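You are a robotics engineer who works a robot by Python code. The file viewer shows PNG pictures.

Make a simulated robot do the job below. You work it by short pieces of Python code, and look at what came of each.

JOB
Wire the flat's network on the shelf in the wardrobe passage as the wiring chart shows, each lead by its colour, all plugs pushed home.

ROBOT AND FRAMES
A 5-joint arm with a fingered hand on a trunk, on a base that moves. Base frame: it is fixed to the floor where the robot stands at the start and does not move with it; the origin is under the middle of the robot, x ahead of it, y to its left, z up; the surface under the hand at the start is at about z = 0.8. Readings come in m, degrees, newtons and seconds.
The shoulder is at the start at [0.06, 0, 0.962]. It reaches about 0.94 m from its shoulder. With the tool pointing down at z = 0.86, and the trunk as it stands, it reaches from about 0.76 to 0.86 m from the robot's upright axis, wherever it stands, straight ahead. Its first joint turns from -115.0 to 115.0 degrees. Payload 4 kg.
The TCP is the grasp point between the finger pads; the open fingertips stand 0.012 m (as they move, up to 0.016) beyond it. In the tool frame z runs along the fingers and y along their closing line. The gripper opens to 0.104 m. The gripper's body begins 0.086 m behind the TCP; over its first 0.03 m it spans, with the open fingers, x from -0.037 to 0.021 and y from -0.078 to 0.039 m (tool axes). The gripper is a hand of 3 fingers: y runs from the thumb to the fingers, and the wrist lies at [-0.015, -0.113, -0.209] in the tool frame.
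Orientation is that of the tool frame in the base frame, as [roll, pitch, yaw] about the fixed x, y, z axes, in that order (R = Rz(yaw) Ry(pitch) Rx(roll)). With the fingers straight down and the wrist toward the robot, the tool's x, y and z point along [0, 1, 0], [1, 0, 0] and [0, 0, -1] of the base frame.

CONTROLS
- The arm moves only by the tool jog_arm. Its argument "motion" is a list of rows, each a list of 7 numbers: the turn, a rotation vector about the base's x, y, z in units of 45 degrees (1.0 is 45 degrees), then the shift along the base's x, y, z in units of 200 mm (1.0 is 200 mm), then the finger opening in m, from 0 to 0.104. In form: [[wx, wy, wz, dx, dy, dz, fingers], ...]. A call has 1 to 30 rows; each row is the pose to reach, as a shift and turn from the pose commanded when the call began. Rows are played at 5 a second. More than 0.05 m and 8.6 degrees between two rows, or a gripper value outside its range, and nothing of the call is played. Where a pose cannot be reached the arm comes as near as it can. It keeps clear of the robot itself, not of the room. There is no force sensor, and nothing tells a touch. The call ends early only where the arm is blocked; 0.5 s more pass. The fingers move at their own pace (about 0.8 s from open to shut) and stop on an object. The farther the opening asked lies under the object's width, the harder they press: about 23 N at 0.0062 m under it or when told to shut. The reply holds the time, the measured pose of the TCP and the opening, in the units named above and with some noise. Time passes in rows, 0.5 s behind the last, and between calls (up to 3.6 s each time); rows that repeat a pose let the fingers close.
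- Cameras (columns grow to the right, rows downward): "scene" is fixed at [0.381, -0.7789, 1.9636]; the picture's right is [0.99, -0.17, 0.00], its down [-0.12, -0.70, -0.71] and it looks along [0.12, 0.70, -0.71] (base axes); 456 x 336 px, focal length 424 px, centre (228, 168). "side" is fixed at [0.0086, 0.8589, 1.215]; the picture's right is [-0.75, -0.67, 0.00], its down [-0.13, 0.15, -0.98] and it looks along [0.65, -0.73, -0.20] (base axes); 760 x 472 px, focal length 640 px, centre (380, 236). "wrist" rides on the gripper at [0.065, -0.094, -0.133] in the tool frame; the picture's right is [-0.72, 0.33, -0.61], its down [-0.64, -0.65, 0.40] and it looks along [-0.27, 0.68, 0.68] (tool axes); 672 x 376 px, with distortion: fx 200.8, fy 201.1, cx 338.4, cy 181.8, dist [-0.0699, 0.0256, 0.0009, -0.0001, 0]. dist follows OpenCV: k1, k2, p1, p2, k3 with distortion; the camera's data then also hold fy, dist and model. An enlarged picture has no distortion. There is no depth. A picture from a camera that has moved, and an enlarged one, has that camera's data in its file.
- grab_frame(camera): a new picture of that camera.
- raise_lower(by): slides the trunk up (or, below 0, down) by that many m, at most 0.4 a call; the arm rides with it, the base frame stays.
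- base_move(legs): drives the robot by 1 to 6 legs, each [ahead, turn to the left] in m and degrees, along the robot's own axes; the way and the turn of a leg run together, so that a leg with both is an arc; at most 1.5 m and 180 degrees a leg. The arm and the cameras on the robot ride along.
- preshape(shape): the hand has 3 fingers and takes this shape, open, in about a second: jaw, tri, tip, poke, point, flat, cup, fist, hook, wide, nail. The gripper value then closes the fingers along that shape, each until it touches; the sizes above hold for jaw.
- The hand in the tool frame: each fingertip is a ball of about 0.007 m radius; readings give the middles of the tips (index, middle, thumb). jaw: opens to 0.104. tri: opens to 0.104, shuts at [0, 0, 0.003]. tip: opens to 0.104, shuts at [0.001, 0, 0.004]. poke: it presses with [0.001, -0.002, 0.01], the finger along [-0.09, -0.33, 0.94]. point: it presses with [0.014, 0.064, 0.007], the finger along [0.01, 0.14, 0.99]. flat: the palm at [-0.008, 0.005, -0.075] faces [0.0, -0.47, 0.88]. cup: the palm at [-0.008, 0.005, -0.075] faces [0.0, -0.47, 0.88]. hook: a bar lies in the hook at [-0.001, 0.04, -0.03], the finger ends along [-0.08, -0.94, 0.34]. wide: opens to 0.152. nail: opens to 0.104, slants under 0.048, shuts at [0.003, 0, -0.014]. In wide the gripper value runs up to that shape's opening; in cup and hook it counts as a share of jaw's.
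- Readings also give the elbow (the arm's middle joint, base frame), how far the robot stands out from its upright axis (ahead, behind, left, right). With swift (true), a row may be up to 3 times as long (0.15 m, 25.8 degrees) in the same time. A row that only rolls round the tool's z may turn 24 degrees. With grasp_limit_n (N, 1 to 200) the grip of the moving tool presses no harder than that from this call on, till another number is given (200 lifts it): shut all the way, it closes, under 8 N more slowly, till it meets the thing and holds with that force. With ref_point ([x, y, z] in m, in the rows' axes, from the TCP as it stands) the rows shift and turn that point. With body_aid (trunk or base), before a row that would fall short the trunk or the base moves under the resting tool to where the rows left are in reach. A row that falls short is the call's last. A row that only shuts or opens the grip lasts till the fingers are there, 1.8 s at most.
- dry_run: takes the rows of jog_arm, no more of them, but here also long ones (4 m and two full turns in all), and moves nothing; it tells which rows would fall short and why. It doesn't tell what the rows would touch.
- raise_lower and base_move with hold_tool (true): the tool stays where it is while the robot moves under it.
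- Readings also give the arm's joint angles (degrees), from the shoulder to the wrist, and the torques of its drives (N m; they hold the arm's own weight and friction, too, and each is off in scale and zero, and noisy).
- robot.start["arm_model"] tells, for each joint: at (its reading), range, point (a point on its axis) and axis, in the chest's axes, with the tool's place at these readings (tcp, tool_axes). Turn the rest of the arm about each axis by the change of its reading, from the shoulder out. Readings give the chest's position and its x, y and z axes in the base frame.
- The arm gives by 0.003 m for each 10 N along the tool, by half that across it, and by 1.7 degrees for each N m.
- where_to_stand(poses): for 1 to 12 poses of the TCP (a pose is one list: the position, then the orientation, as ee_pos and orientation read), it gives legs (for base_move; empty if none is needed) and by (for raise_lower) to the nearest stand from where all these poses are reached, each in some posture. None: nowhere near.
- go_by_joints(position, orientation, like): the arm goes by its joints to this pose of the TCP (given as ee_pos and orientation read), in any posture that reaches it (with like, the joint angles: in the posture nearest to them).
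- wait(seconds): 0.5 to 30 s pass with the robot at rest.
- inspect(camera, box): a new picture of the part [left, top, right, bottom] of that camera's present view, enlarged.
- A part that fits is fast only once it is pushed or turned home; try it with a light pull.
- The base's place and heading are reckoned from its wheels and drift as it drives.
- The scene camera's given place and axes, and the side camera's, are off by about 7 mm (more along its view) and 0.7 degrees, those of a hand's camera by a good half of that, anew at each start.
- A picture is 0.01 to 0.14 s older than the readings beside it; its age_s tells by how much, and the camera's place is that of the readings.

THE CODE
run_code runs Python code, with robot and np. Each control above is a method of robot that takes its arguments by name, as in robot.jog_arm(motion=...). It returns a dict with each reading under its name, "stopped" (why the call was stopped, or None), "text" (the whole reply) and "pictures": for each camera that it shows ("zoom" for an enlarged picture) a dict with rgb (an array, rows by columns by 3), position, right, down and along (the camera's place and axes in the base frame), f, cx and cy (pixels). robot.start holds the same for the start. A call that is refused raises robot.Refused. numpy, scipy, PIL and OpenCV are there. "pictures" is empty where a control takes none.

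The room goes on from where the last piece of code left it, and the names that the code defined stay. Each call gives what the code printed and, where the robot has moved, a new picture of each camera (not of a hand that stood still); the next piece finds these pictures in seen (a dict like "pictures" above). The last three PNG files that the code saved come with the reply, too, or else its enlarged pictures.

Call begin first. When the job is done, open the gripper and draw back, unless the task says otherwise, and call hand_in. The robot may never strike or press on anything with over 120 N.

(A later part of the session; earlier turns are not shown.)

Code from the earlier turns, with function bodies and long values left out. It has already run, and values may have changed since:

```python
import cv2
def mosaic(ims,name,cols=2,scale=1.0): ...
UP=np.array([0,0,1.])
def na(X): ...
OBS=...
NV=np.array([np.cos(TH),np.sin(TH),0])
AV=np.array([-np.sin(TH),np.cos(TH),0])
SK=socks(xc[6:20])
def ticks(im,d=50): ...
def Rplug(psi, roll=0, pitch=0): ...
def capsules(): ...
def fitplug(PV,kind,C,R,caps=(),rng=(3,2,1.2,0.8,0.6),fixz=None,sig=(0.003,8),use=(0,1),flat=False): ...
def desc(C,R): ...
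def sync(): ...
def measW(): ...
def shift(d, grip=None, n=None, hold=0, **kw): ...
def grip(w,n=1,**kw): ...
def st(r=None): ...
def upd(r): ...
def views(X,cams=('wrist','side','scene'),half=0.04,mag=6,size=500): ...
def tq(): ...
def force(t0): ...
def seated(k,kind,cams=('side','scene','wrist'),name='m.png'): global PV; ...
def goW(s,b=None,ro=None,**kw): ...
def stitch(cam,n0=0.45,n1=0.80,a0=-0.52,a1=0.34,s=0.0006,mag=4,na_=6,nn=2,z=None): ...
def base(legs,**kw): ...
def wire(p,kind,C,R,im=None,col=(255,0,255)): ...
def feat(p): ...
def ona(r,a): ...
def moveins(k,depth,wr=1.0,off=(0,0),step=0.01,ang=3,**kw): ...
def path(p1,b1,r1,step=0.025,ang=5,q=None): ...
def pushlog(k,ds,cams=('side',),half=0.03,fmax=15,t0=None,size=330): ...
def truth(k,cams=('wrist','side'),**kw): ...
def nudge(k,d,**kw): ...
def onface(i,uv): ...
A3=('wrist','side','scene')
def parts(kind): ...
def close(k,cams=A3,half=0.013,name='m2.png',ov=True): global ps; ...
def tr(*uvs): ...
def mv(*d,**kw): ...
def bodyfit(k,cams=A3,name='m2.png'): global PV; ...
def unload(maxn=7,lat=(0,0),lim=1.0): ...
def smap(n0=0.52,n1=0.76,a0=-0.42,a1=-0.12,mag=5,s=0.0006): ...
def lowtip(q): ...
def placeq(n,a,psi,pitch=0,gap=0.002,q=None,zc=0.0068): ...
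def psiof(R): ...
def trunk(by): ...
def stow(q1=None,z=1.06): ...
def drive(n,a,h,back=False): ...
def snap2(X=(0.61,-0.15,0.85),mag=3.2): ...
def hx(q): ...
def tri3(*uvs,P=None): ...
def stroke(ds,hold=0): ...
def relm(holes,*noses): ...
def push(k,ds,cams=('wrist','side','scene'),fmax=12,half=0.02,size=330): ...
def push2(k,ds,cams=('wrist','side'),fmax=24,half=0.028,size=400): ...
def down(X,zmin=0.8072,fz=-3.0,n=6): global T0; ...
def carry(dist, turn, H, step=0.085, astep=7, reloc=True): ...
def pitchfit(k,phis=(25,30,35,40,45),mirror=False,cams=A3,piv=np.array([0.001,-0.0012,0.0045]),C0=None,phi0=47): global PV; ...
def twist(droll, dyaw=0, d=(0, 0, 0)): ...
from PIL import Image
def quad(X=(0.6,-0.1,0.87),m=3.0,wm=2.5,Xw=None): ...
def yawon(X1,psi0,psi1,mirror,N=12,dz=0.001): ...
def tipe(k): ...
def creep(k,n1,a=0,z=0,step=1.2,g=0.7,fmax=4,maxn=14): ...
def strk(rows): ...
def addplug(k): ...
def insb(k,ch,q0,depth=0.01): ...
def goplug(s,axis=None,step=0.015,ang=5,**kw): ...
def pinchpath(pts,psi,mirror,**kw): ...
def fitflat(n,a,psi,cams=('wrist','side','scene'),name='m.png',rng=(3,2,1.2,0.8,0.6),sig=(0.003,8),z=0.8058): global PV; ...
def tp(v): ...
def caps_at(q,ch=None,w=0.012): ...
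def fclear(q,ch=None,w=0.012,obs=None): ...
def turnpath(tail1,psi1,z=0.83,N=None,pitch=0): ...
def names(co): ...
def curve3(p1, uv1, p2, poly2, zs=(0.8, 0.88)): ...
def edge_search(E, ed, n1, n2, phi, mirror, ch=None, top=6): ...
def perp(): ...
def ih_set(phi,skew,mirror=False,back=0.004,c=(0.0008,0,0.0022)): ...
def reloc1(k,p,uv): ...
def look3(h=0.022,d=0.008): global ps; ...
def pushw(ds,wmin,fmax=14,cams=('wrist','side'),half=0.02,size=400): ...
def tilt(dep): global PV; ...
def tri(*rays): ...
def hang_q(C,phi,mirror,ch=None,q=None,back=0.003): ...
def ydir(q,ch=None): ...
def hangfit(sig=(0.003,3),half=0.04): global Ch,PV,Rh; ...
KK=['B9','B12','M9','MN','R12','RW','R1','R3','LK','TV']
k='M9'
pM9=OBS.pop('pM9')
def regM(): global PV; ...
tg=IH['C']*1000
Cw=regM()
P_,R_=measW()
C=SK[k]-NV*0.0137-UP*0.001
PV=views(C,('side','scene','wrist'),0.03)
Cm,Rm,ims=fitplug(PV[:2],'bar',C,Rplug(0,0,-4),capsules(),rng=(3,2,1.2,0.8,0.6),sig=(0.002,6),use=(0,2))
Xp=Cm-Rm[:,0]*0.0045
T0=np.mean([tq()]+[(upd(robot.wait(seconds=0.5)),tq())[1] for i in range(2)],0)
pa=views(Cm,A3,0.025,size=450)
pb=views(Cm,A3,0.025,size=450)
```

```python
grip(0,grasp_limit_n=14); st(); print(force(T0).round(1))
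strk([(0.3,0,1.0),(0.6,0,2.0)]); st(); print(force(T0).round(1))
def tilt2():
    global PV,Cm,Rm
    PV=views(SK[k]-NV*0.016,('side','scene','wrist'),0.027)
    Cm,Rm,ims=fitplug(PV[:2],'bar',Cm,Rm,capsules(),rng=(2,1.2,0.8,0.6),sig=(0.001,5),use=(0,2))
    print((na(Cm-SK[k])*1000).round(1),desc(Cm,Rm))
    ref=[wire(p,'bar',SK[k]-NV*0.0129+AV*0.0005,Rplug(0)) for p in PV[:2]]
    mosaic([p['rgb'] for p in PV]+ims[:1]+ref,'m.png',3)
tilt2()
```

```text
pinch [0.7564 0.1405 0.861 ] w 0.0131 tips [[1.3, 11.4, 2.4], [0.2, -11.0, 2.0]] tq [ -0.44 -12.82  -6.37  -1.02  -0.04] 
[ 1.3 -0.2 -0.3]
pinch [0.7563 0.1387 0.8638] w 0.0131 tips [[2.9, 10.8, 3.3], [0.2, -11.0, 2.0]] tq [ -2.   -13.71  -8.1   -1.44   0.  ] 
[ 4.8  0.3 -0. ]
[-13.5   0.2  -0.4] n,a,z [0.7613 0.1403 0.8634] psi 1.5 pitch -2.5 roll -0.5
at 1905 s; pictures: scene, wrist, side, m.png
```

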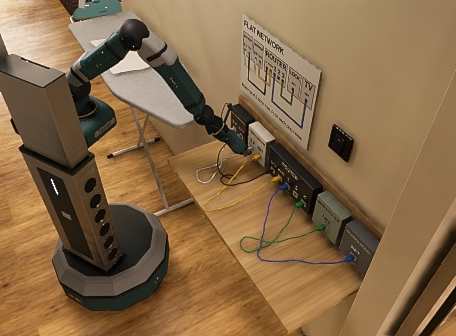

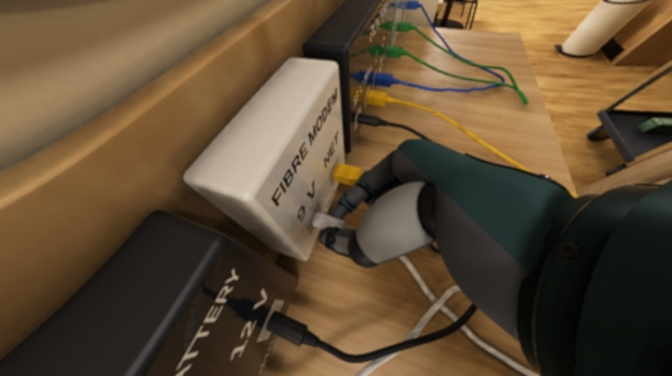

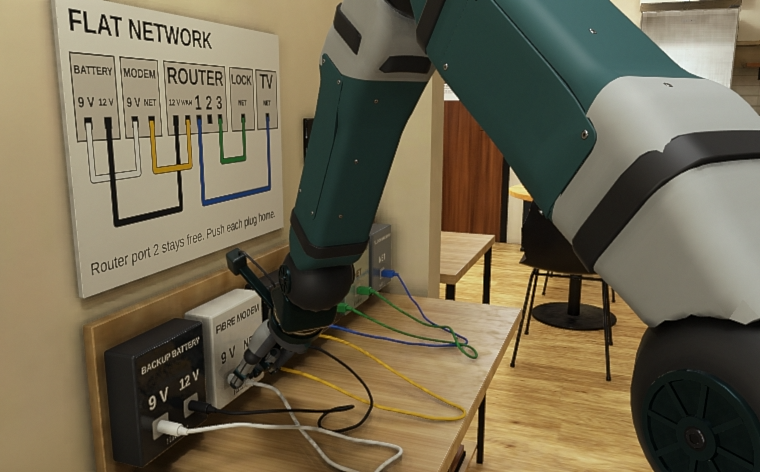

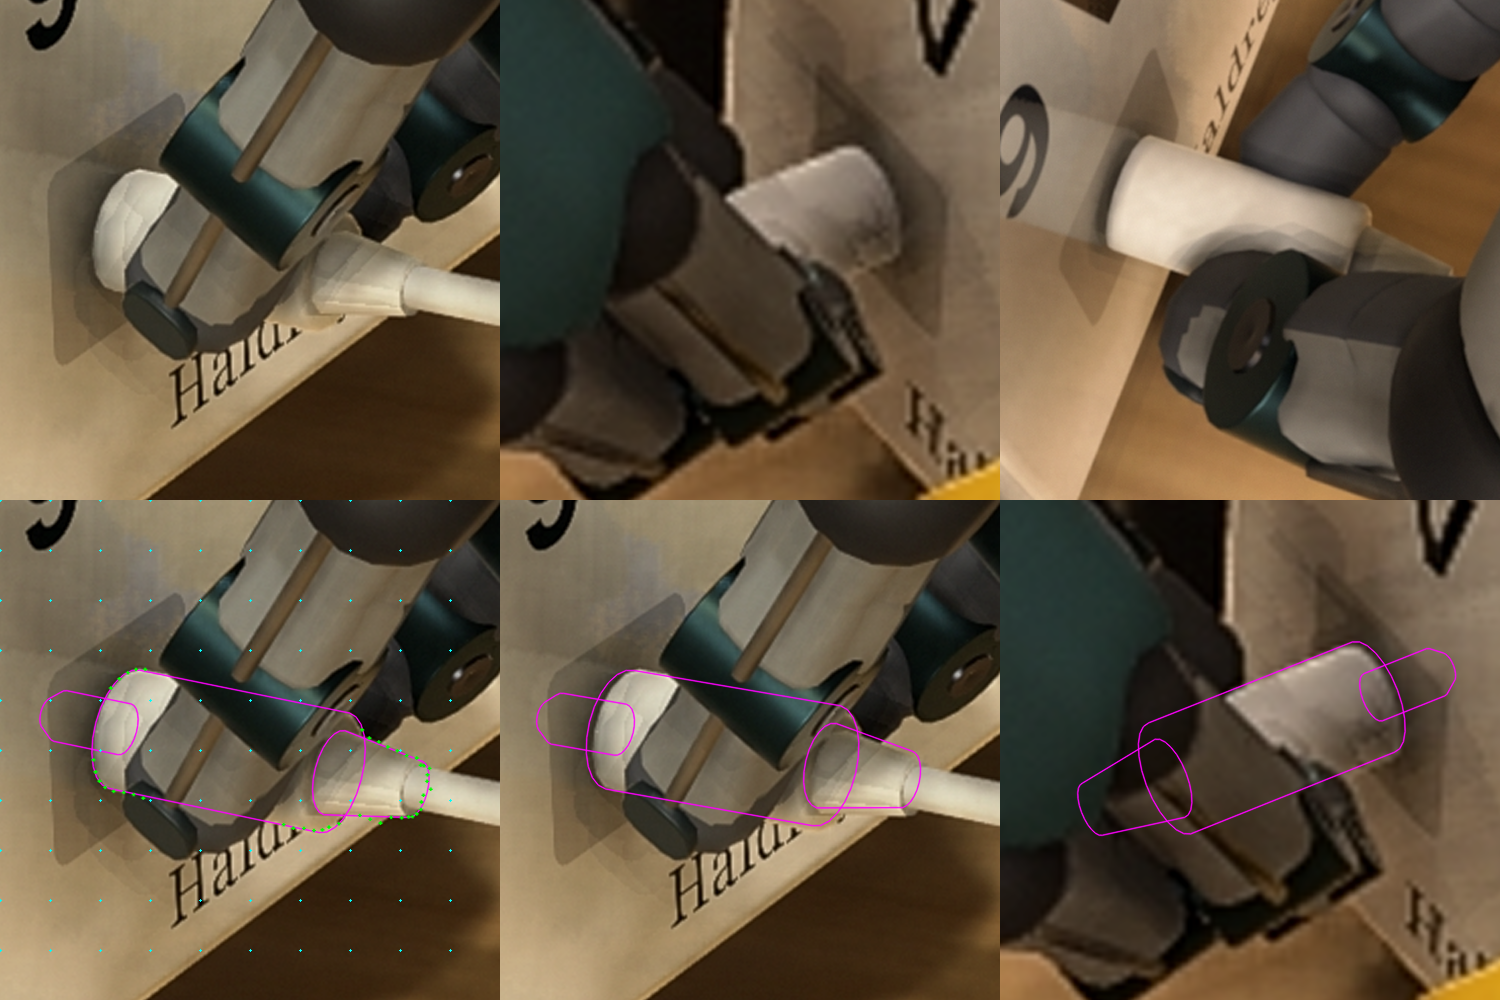

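```python
grip(0,grasp_limit_n=20); st()
strk([(0,0.4,0.7)])
pushw([(1.5,0.3,0.1),(1.5,0.3,0.1),(1.3,0.2,0),(1.2,0.2,0)],0.004,fmax=13.5)
import shutil; shutil.copy('m.png','m2.png'); tilt2()
```

```text
pinch [0.7569 0.1386 0.8643] w 0.0116 tips [[0.6, 11.1, 2.8], [0.2, -11.0, 2.0]] tq [ -1.9  -13.61  -6.38  -1.16  -0.05] 
[-17.4   0.4  -1. ] F [4.9 3.3 1. ] w 0.011 [ 0.6 11.1  2.8] [  0.2 -11.    2. ]
[-17.1   0.2  -1.1] F [ 8.2  1.5 -0.5] w 0.011 [ 0.6 11.1  2.8] [ -1.2 -10.7   2.2]
[-14.5  -0.   -0.7] F [10.5  1.6 -0.8] w 0.0109 [ 0.6 11.1  2.8] [ -1.7 -10.4   2. ]
[-14.3  -0.1  -0.7] F [13.4  2.1 -1.6] w 0.011 [ 0.6 11.1  2.8] [ -1.7 -10.4   2. ]
[-12.7   0.2  -0.7] n,a,z [0.762  0.1403 0.8631] psi 1.6 pitch -3.3 roll -1.1
at 1908 s; pictures: scene, wrist, side, m2.png, m.png
```

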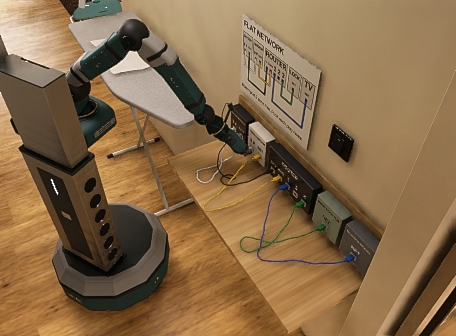

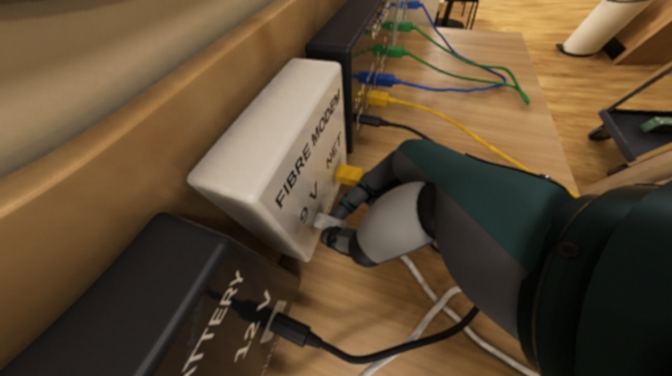

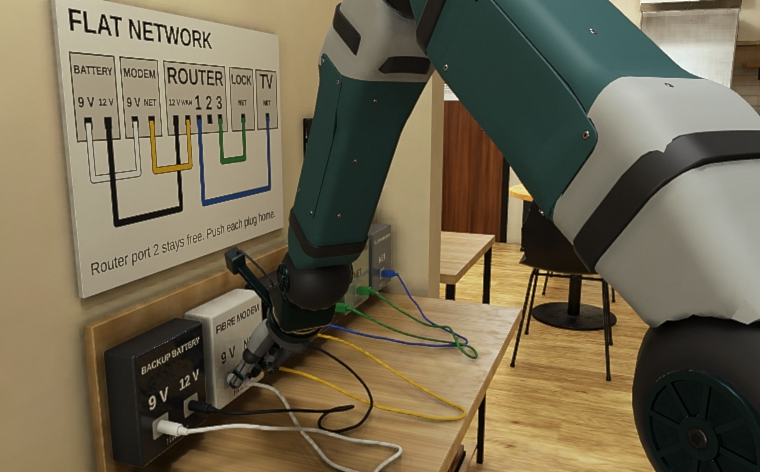

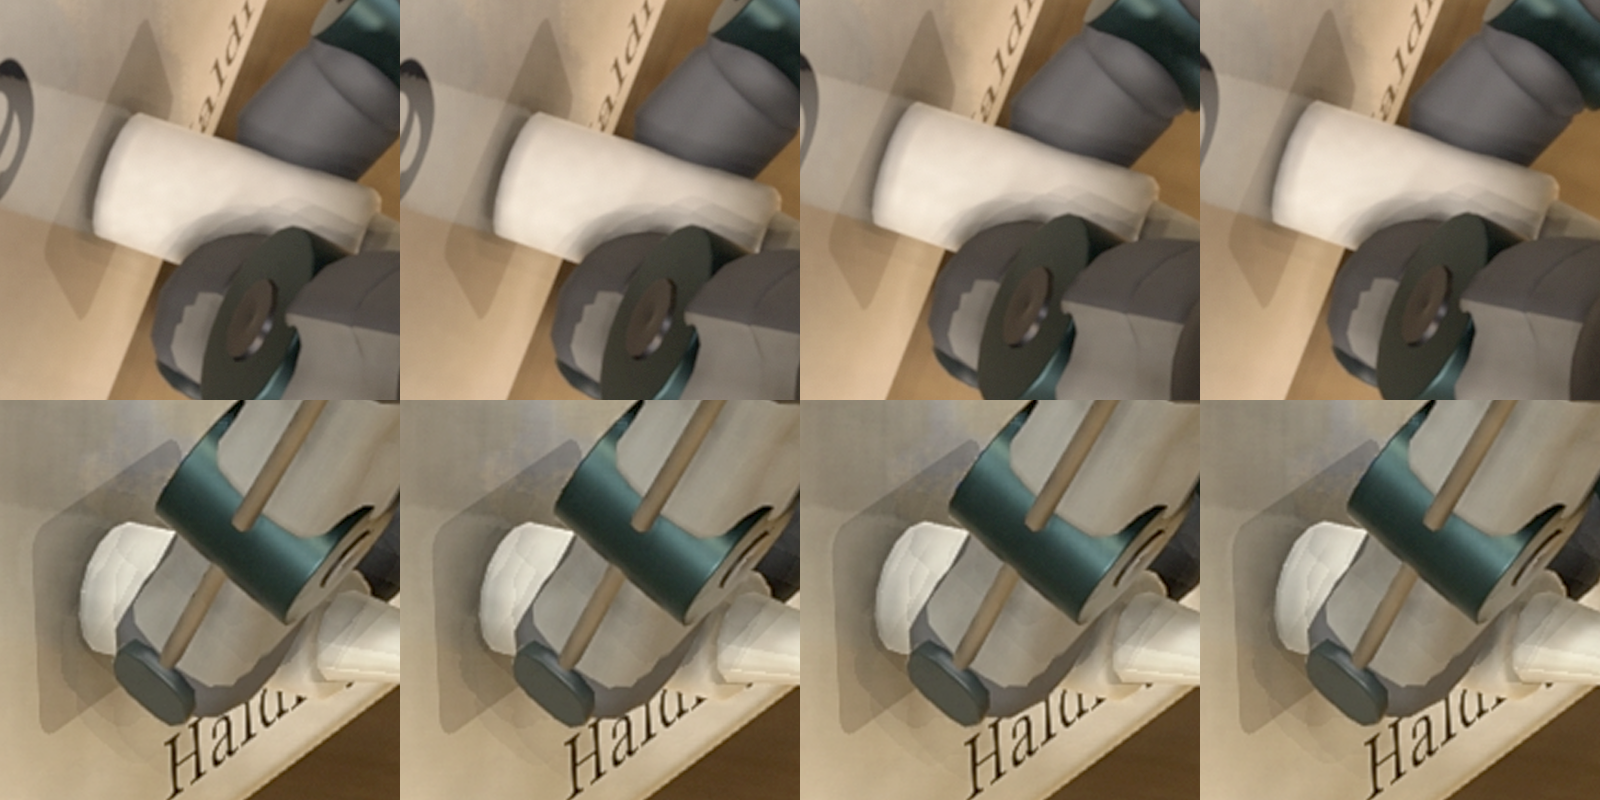

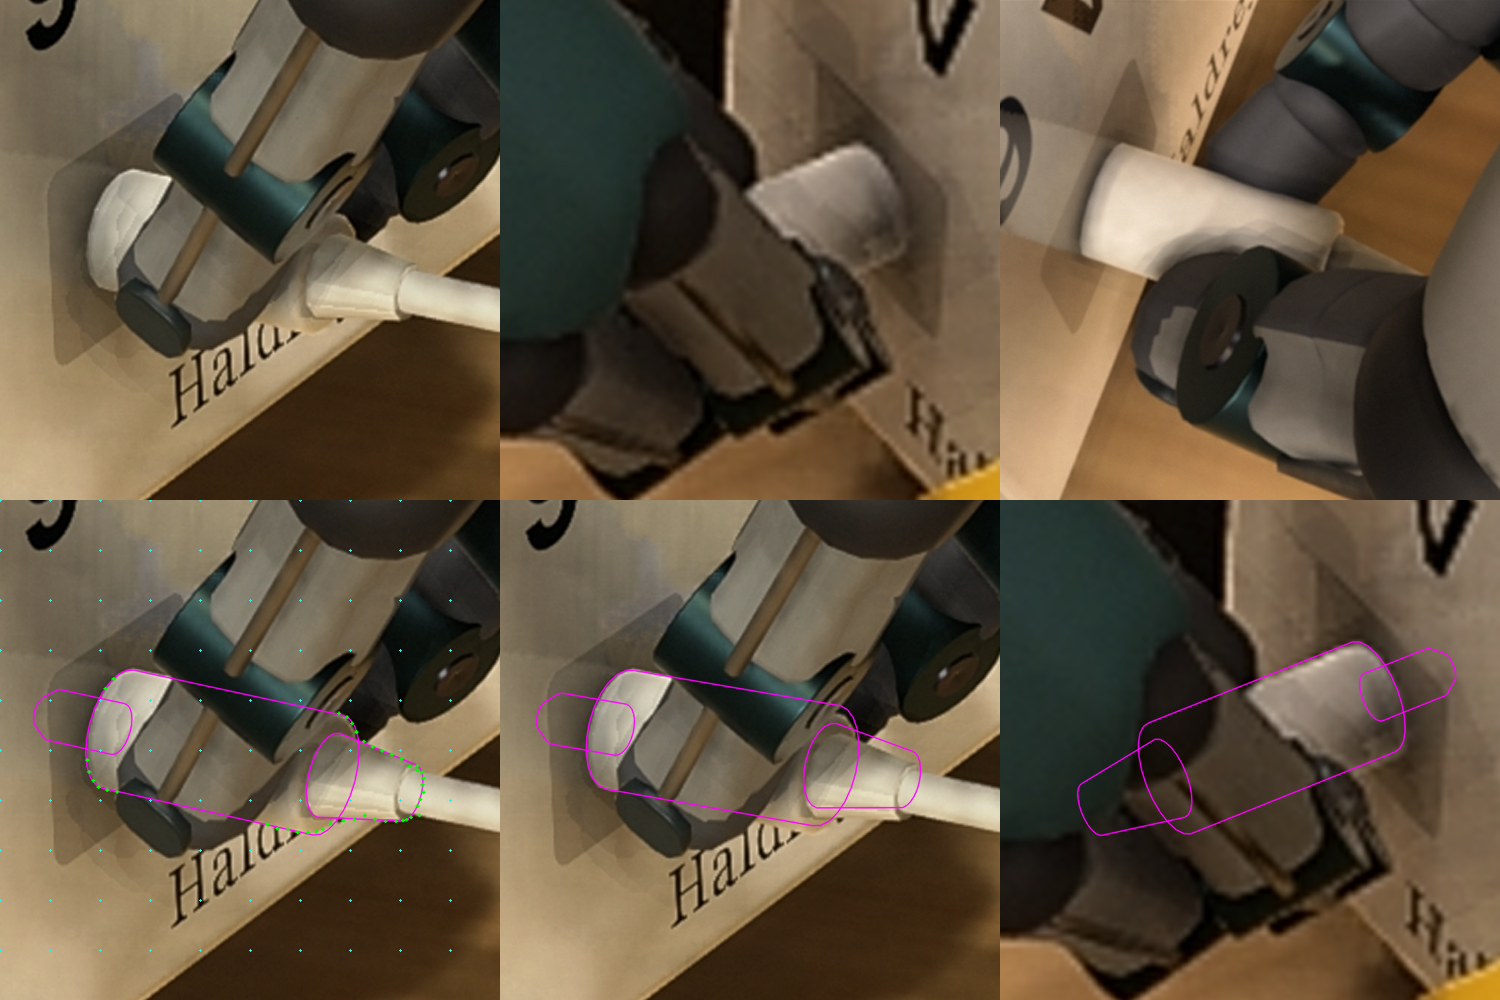

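```python
strk([(0,0.2,0.8),(0,0.3,1.6)]); st(); print(force(T0).round(1)); tilt2()
```

```text
pinch [0.76   0.1402 0.8653] w 0.0107 tips [[1.2, 12.8, 3.6], [-1.7, -10.4, 2.0]] tq [ -7.31 -15.58 -11.44  -2.65   0.21] 
[15.4  2.7  0.5]
[-12.5   0.1  -0.1] n,a,z [0.7622 0.1402 0.8638] psi 2.2 pitch -1.3 roll -1.4
at 1908 s; pictures: scene, wrist, side, m.png
```

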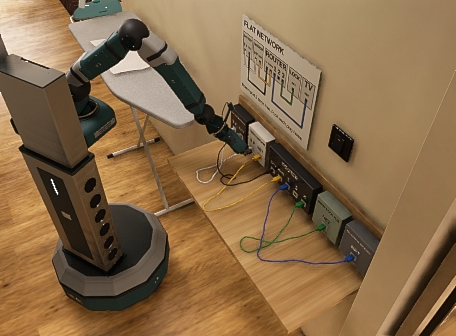

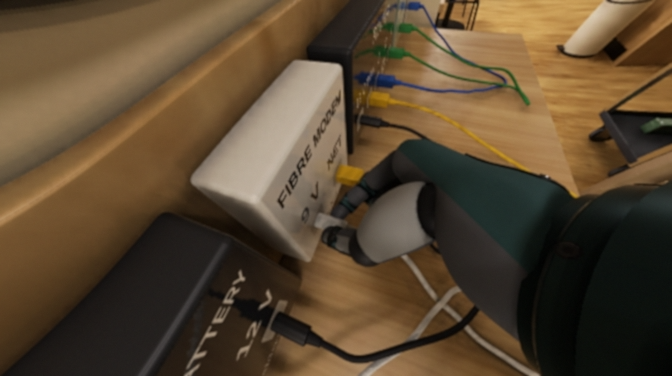

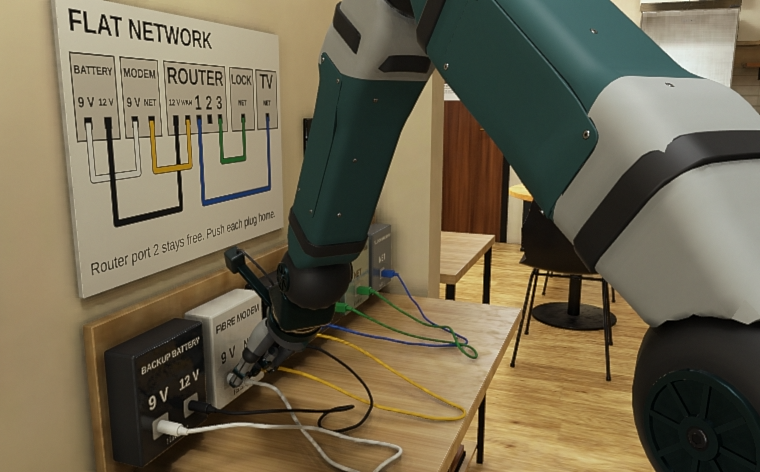

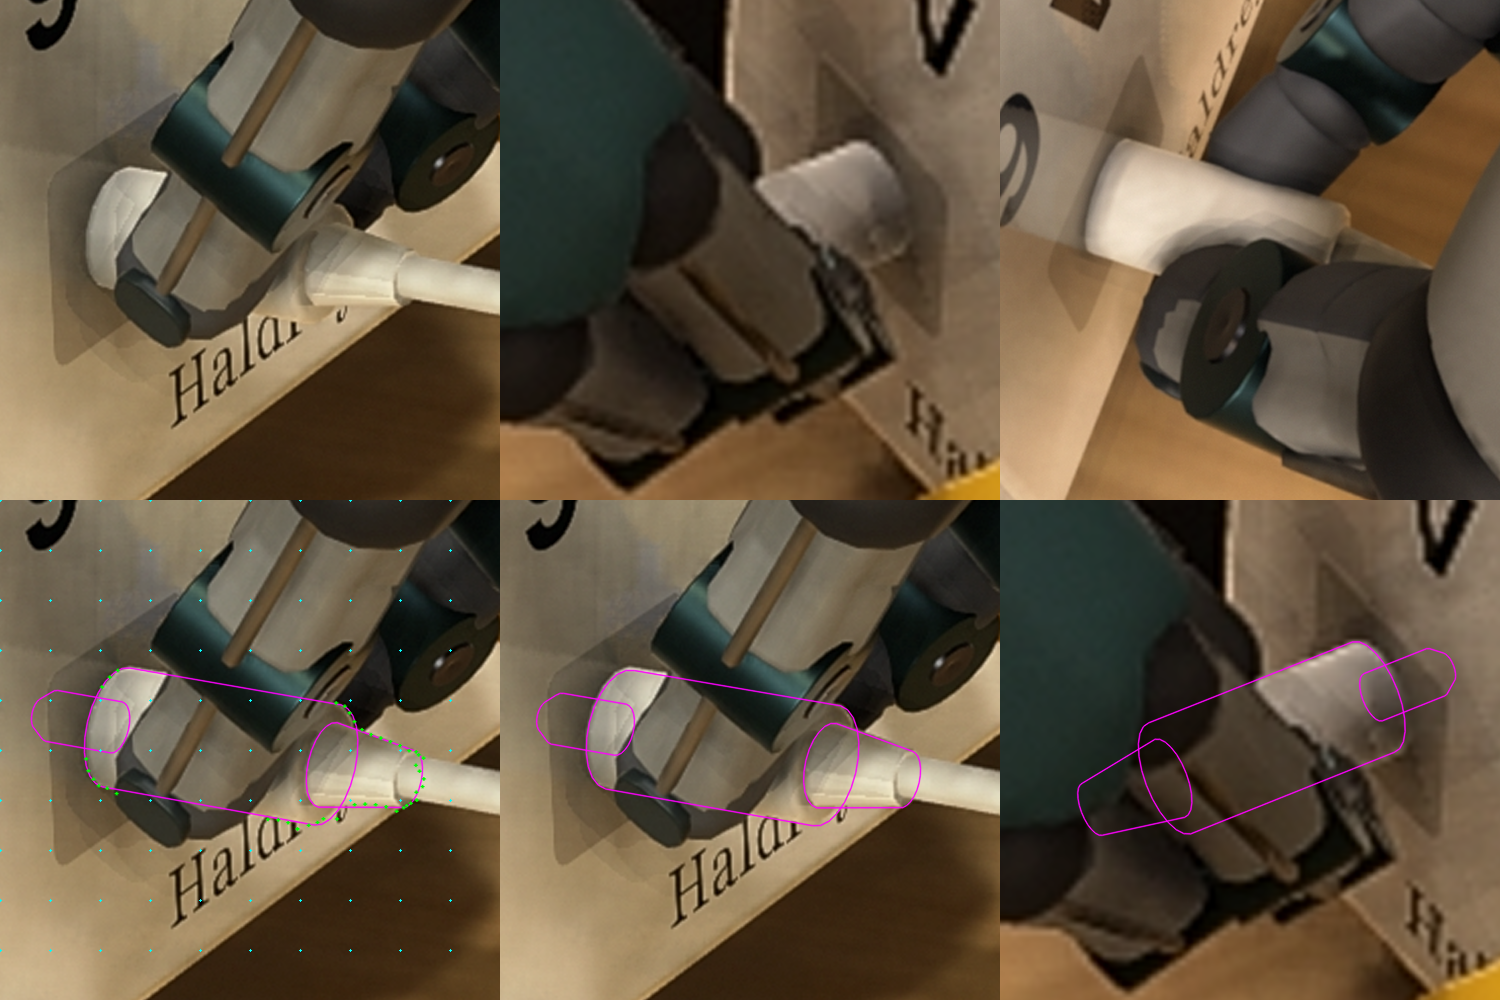

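```python
for i in range(8):
    F=force(T0); print(F.round(1))
    if F[0]<3.5: break
    s=1.6 if F[0]>7 else 1.0; mv(-s,-0.15*s,-0.1*s)
grip(0,grasp_limit_n=8); grip(0.016,2); grip(0.020,1); st()
P_,R_=measW(); shift(-R_[:,2]*0.028,n=6,mincl=-0.005)
shift(-R_[:,2]*0.02+UP*0.015,n=3,mincl=-0.005)
seated('M9','bar',cams=('side','scene'),name='m.png'); seated('MN','net',cams=('side','scene'),name='m2.png')
```

```text
[15.4  2.7  0.5]
[11.2  0.7 -0.1]
[7.1 1.8 1.2]
[3.7 1.5 1.9]
[2.7 0.1 1.3]
pinch [0.7582 0.1408 0.8647] w 0.0201 tips [[-0.1, 17.4, 3.5], [0.7, -16.1, 2.9]] tq [ -0.25 -12.59  -6.42  -0.93  -0.09] 
M9 gap mm -0.1 [-12.9   0.3   0.2] n,a,z [0.7618 0.1404 0.864 ] psi 0.2 pitch -0.1 roll -1.5
MN gap mm -0.2 [-12.8  -0.4  -0.3] n,a,z [0.7619 0.0855 0.8635] psi 1.5 pitch -0.9 roll -4.7
at 1915 s; pictures: scene, wrist, side, m.png, m2.png
```

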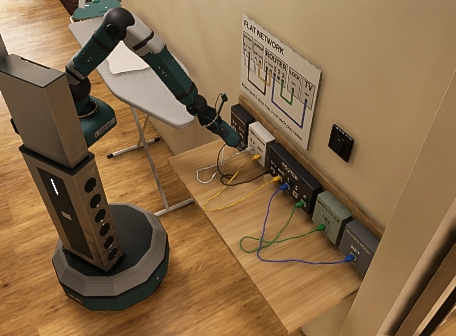

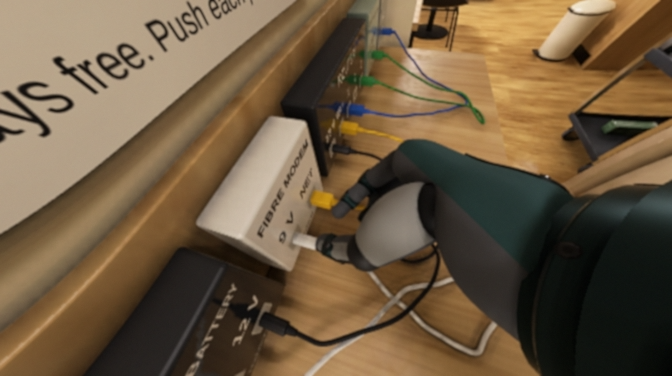

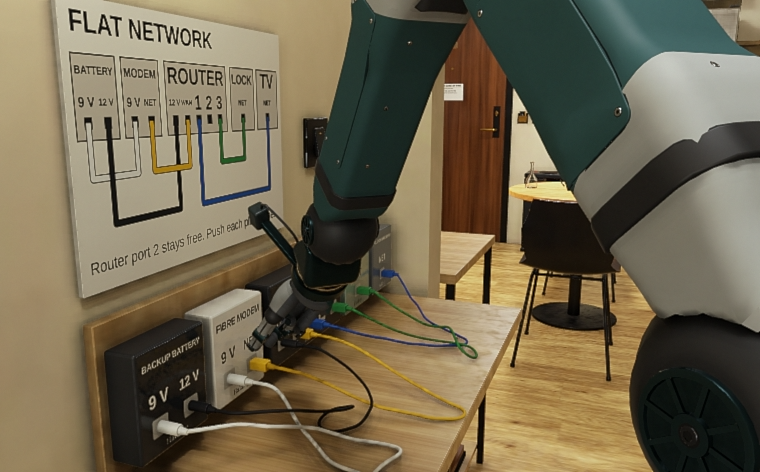

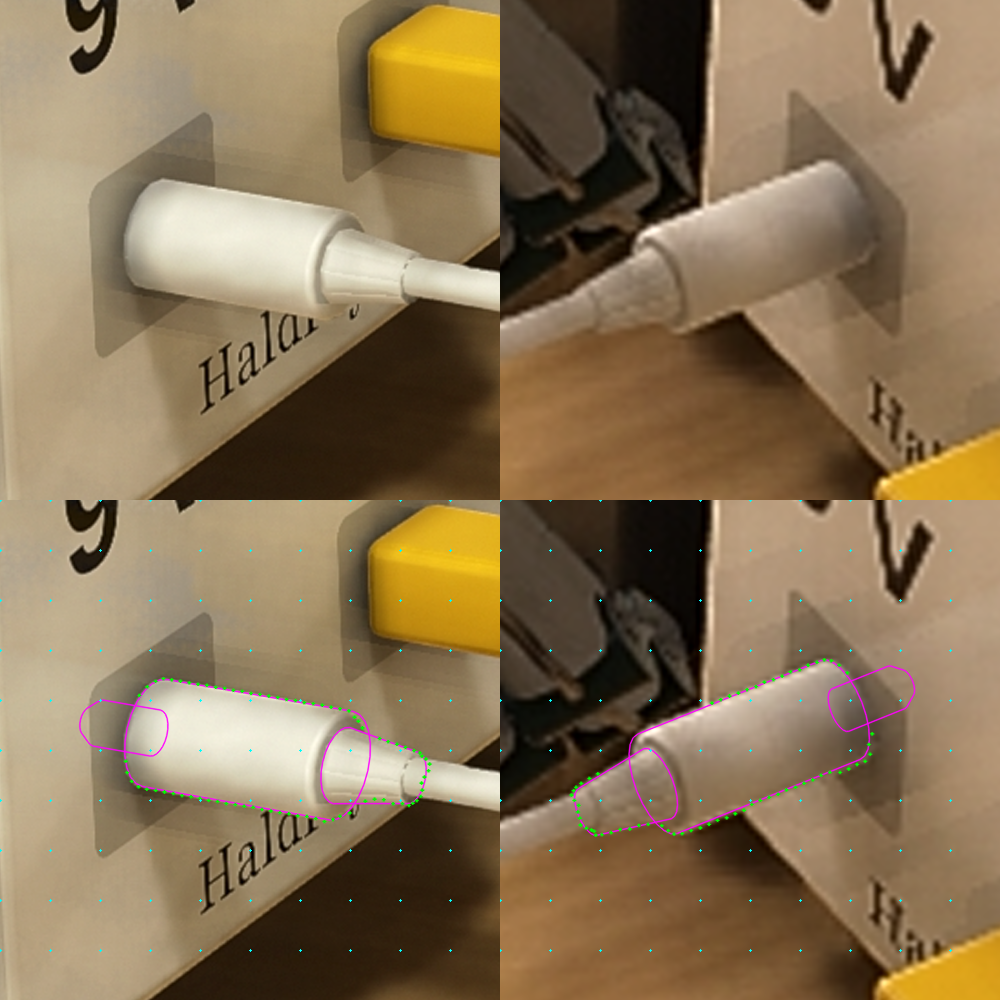

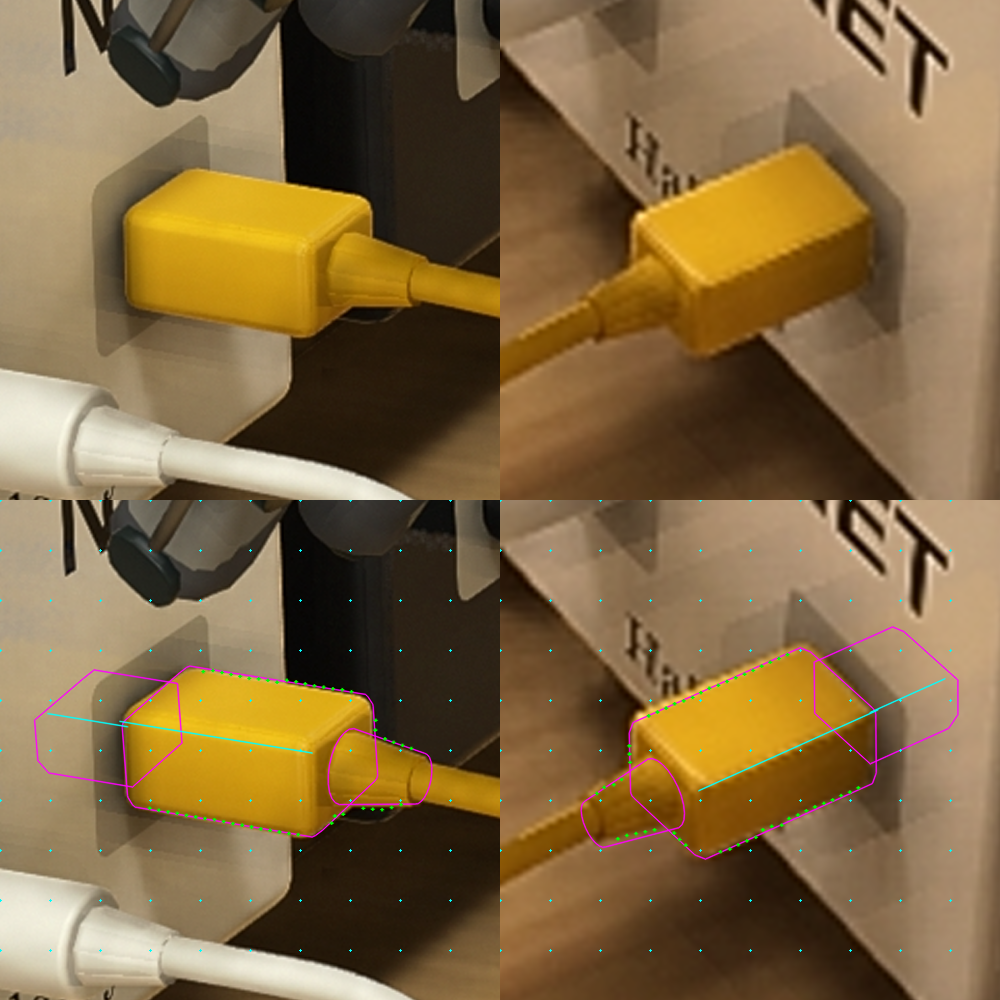

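```python
OBS['pM9']=pM9
goW((0.62,0.13,1.0),55,30,step=0.02)
goW((0.52,0.13,1.03),55,20,grip=0.06)
base([(-0.22,0)])
grip(0.10,2)
upd(robot.wait(seconds=10)); sync(); st()
for kk in KK:
    seated(kk,'bar' if kk in('B9','B12','M9','R12') else 'net',cams=('side','scene'),name='tmp.png')
mosaic([np.clip((np.asarray(views(SK[kk]-NV*0.010,('side',),0.024,size=320)[0]['rgb'])/255.)**0.7*255,0,255).astype(np.uint8) for kk in KK],'side_all.png',5)
r=robot.inspect(camera='side',box=[40,0,500,472]); Image.fromarray(np.asarray(r['pictures']['zoom']['rgb']).astype(np.uint8)).save('chart.png')
im=stitch('scene',n0=0.46,n1=0.83,a0=-0.52,a1=0.34,s=0.0007,na_=4); Image.fromarray(np.asarray(im)).save('top2.png')
```

```text
base [ 0.006  0.384 30.07 ] dt 1.9  []
pinch [0.328  0.0182 1.0255] w 0.0968 tips [[-0.6, 57.4, 2.9], [0.1, -57.8, 2.5]] tq [-0.45 -6.96 -8.09 -0.77 -0.03] 
B9 gap mm -0.1 [-12.9   0.4   0. ] n,a,z [0.7618 0.276  0.8638] psi -0.7 pitch -0.7 roll 2.4
B12 gap mm -0.0 [-13.    0.8   0.2] n,a,z [0.7618 0.2221 0.864 ] psi -1.7 pitch 0.0 roll -2.9
M9 gap mm -0.0 [-13.    0.5   0.4] n,a,z [0.7618 0.1406 0.8642] psi -0.3 pitch 0.3 roll -1.4
MN gap mm -0.2 [-12.8  -0.3  -0.2] n,a,z [0.7619 0.0856 0.8636] psi 0.2 pitch 0.0 roll -4.6
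R12 gap mm 0.0 [-13.    0.6  -0.1] n,a,z [0.7617 0.0003 0.8637] psi -1.6 pitch -0.4 roll -0.9
RW gap mm 0.1 [-13.1   0.5   0.3] n,a,z [ 0.7616 -0.0459  0.8641] psi 0.5 pitch -1.0 roll -5.4
R1 gap mm -0.3 [-12.7   0.7   0.4] n,a,z [ 0.762  -0.0917  0.8642] psi 0.0 pitch 0.5 roll -1.6
R3 gap mm -0.5 [-12.5   0.4   0.4] n,a,z [ 0.7622 -0.184   0.8642] psi 0.3 pitch -0.5 roll -3.8
LK gap mm -0.8 [-12.2   0.1  -0.2] n,a,z [ 0.7626 -0.2975  0.8636] psi -1.6 pitch 0.3 roll -1.5
TV gap mm -0.5 [-12.5   0.6  -0. ] n,a,z [ 0.7622 -0.432   0.8638] psi -0.3 pitch 0.1 roll -3.4
at 1932 s; pictures: scene, wrist, side, side_all.png, chart.png, top2.png
```

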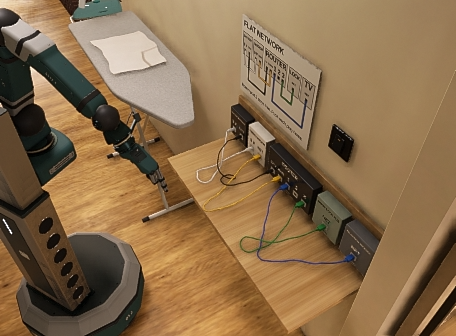

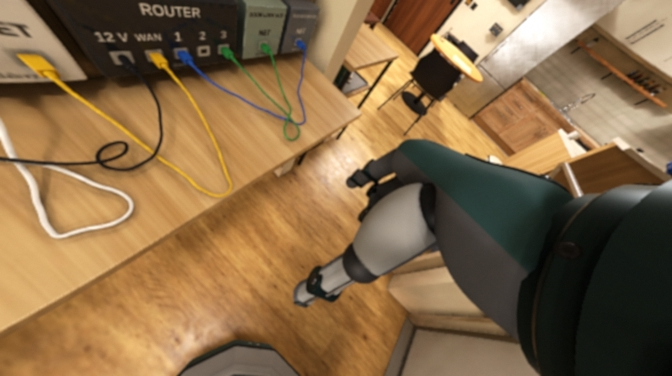

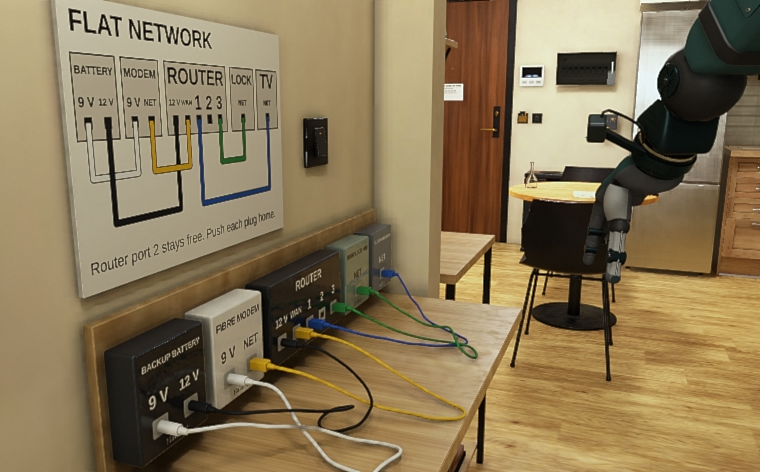

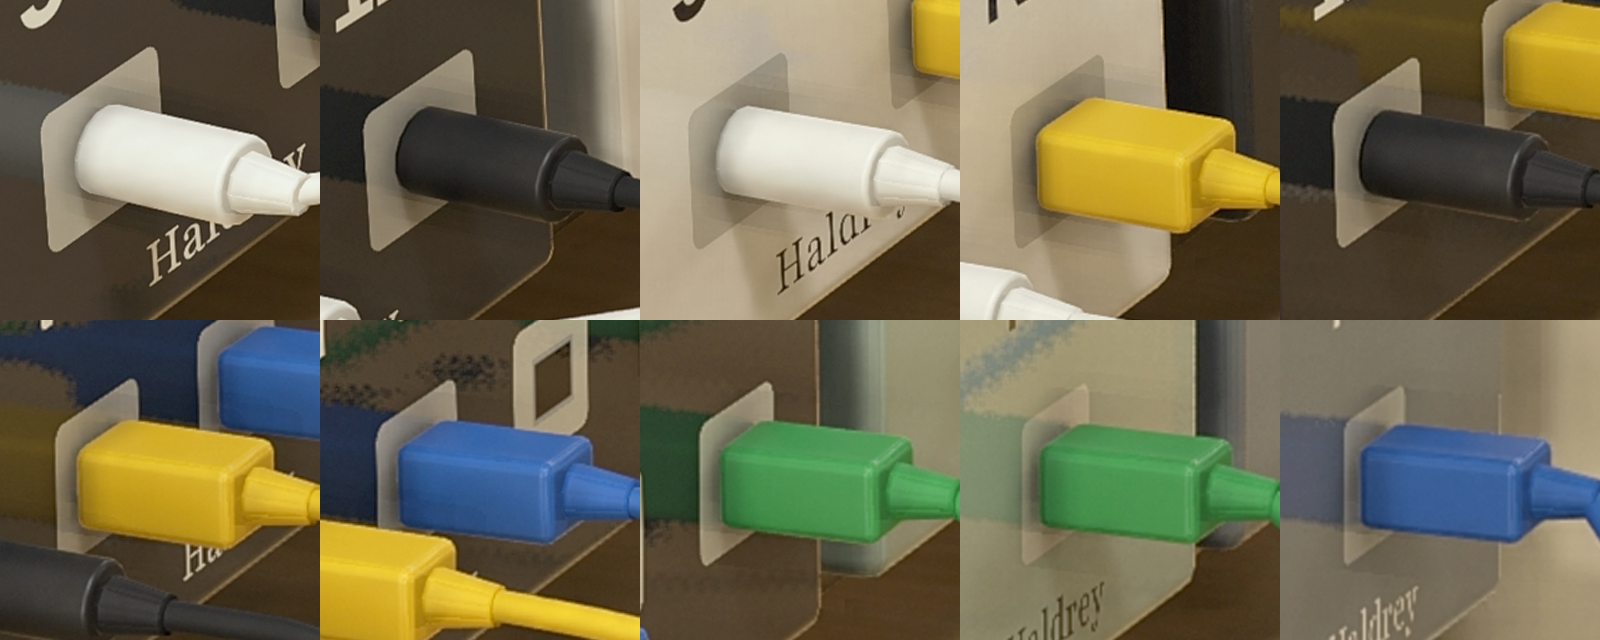

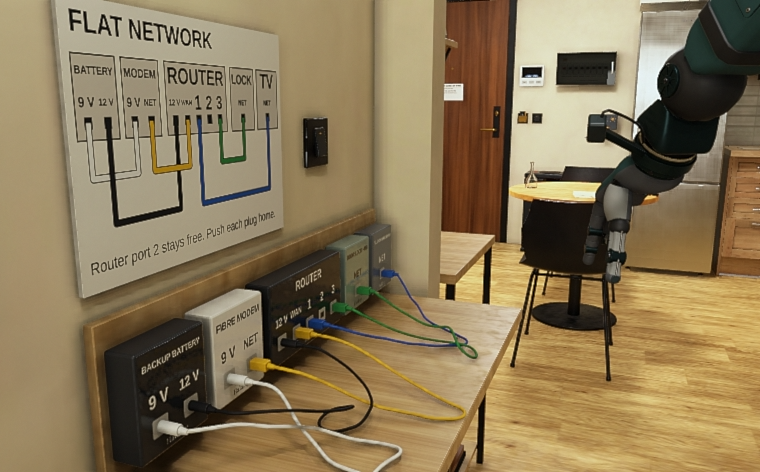

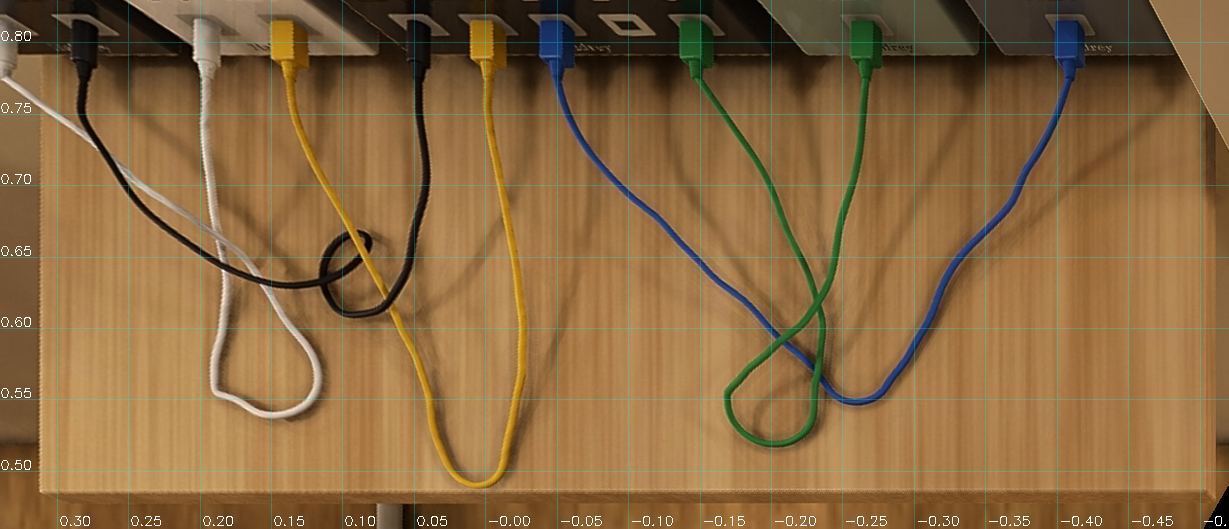

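```python
r=robot.inspect(camera='side',box=[50,0,350,300]); Image.fromarray(np.asarray(r['pictures']['zoom']['rgb']).astype(np.uint8)).save('chart.png')
out=[]
for cam in ('scene','side'):
    a_=np.asarray(robot.start['pictures'][cam]['rgb']).astype(np.uint8); b_=np.asarray(seen[cam]['rgb']).astype(np.uint8)
    d_=np.clip(np.abs(cv2.GaussianBlur(a_,(3,3),0).astype(int)-cv2.GaussianBlur(b_,(3,3),0))*3,0,255).astype(np.uint8)
    im=np.hstack([a_,b_,d_]); out.append(cv2.resize(im,(1800,int(im.shape[0]*1800/im.shape[1]))))
Image.fromarray(np.vstack(out)).save('cmp.png')
```

```text
at 1932 s; pictures: chart.png, cmp.png
```

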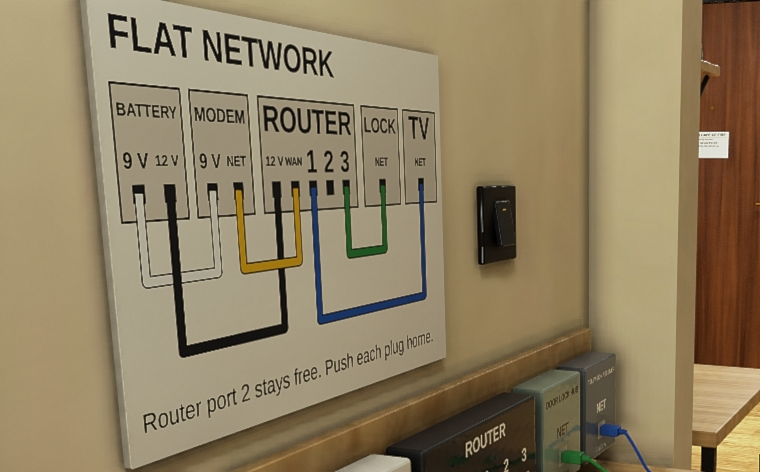

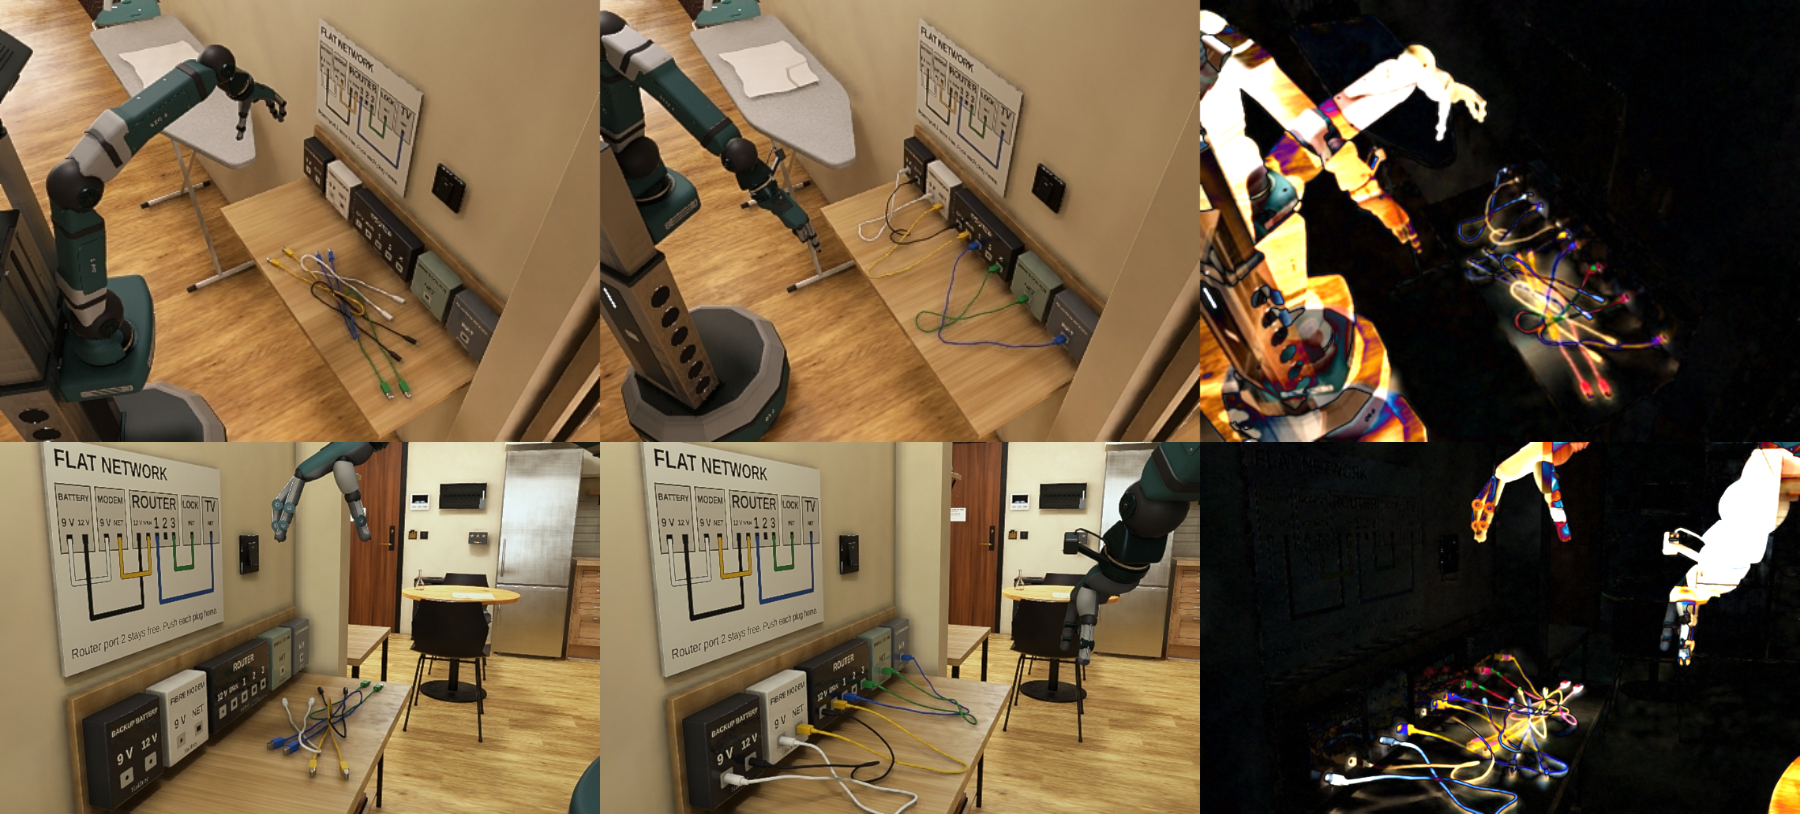

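Request:
hand_in()

```text
Handed in.
```

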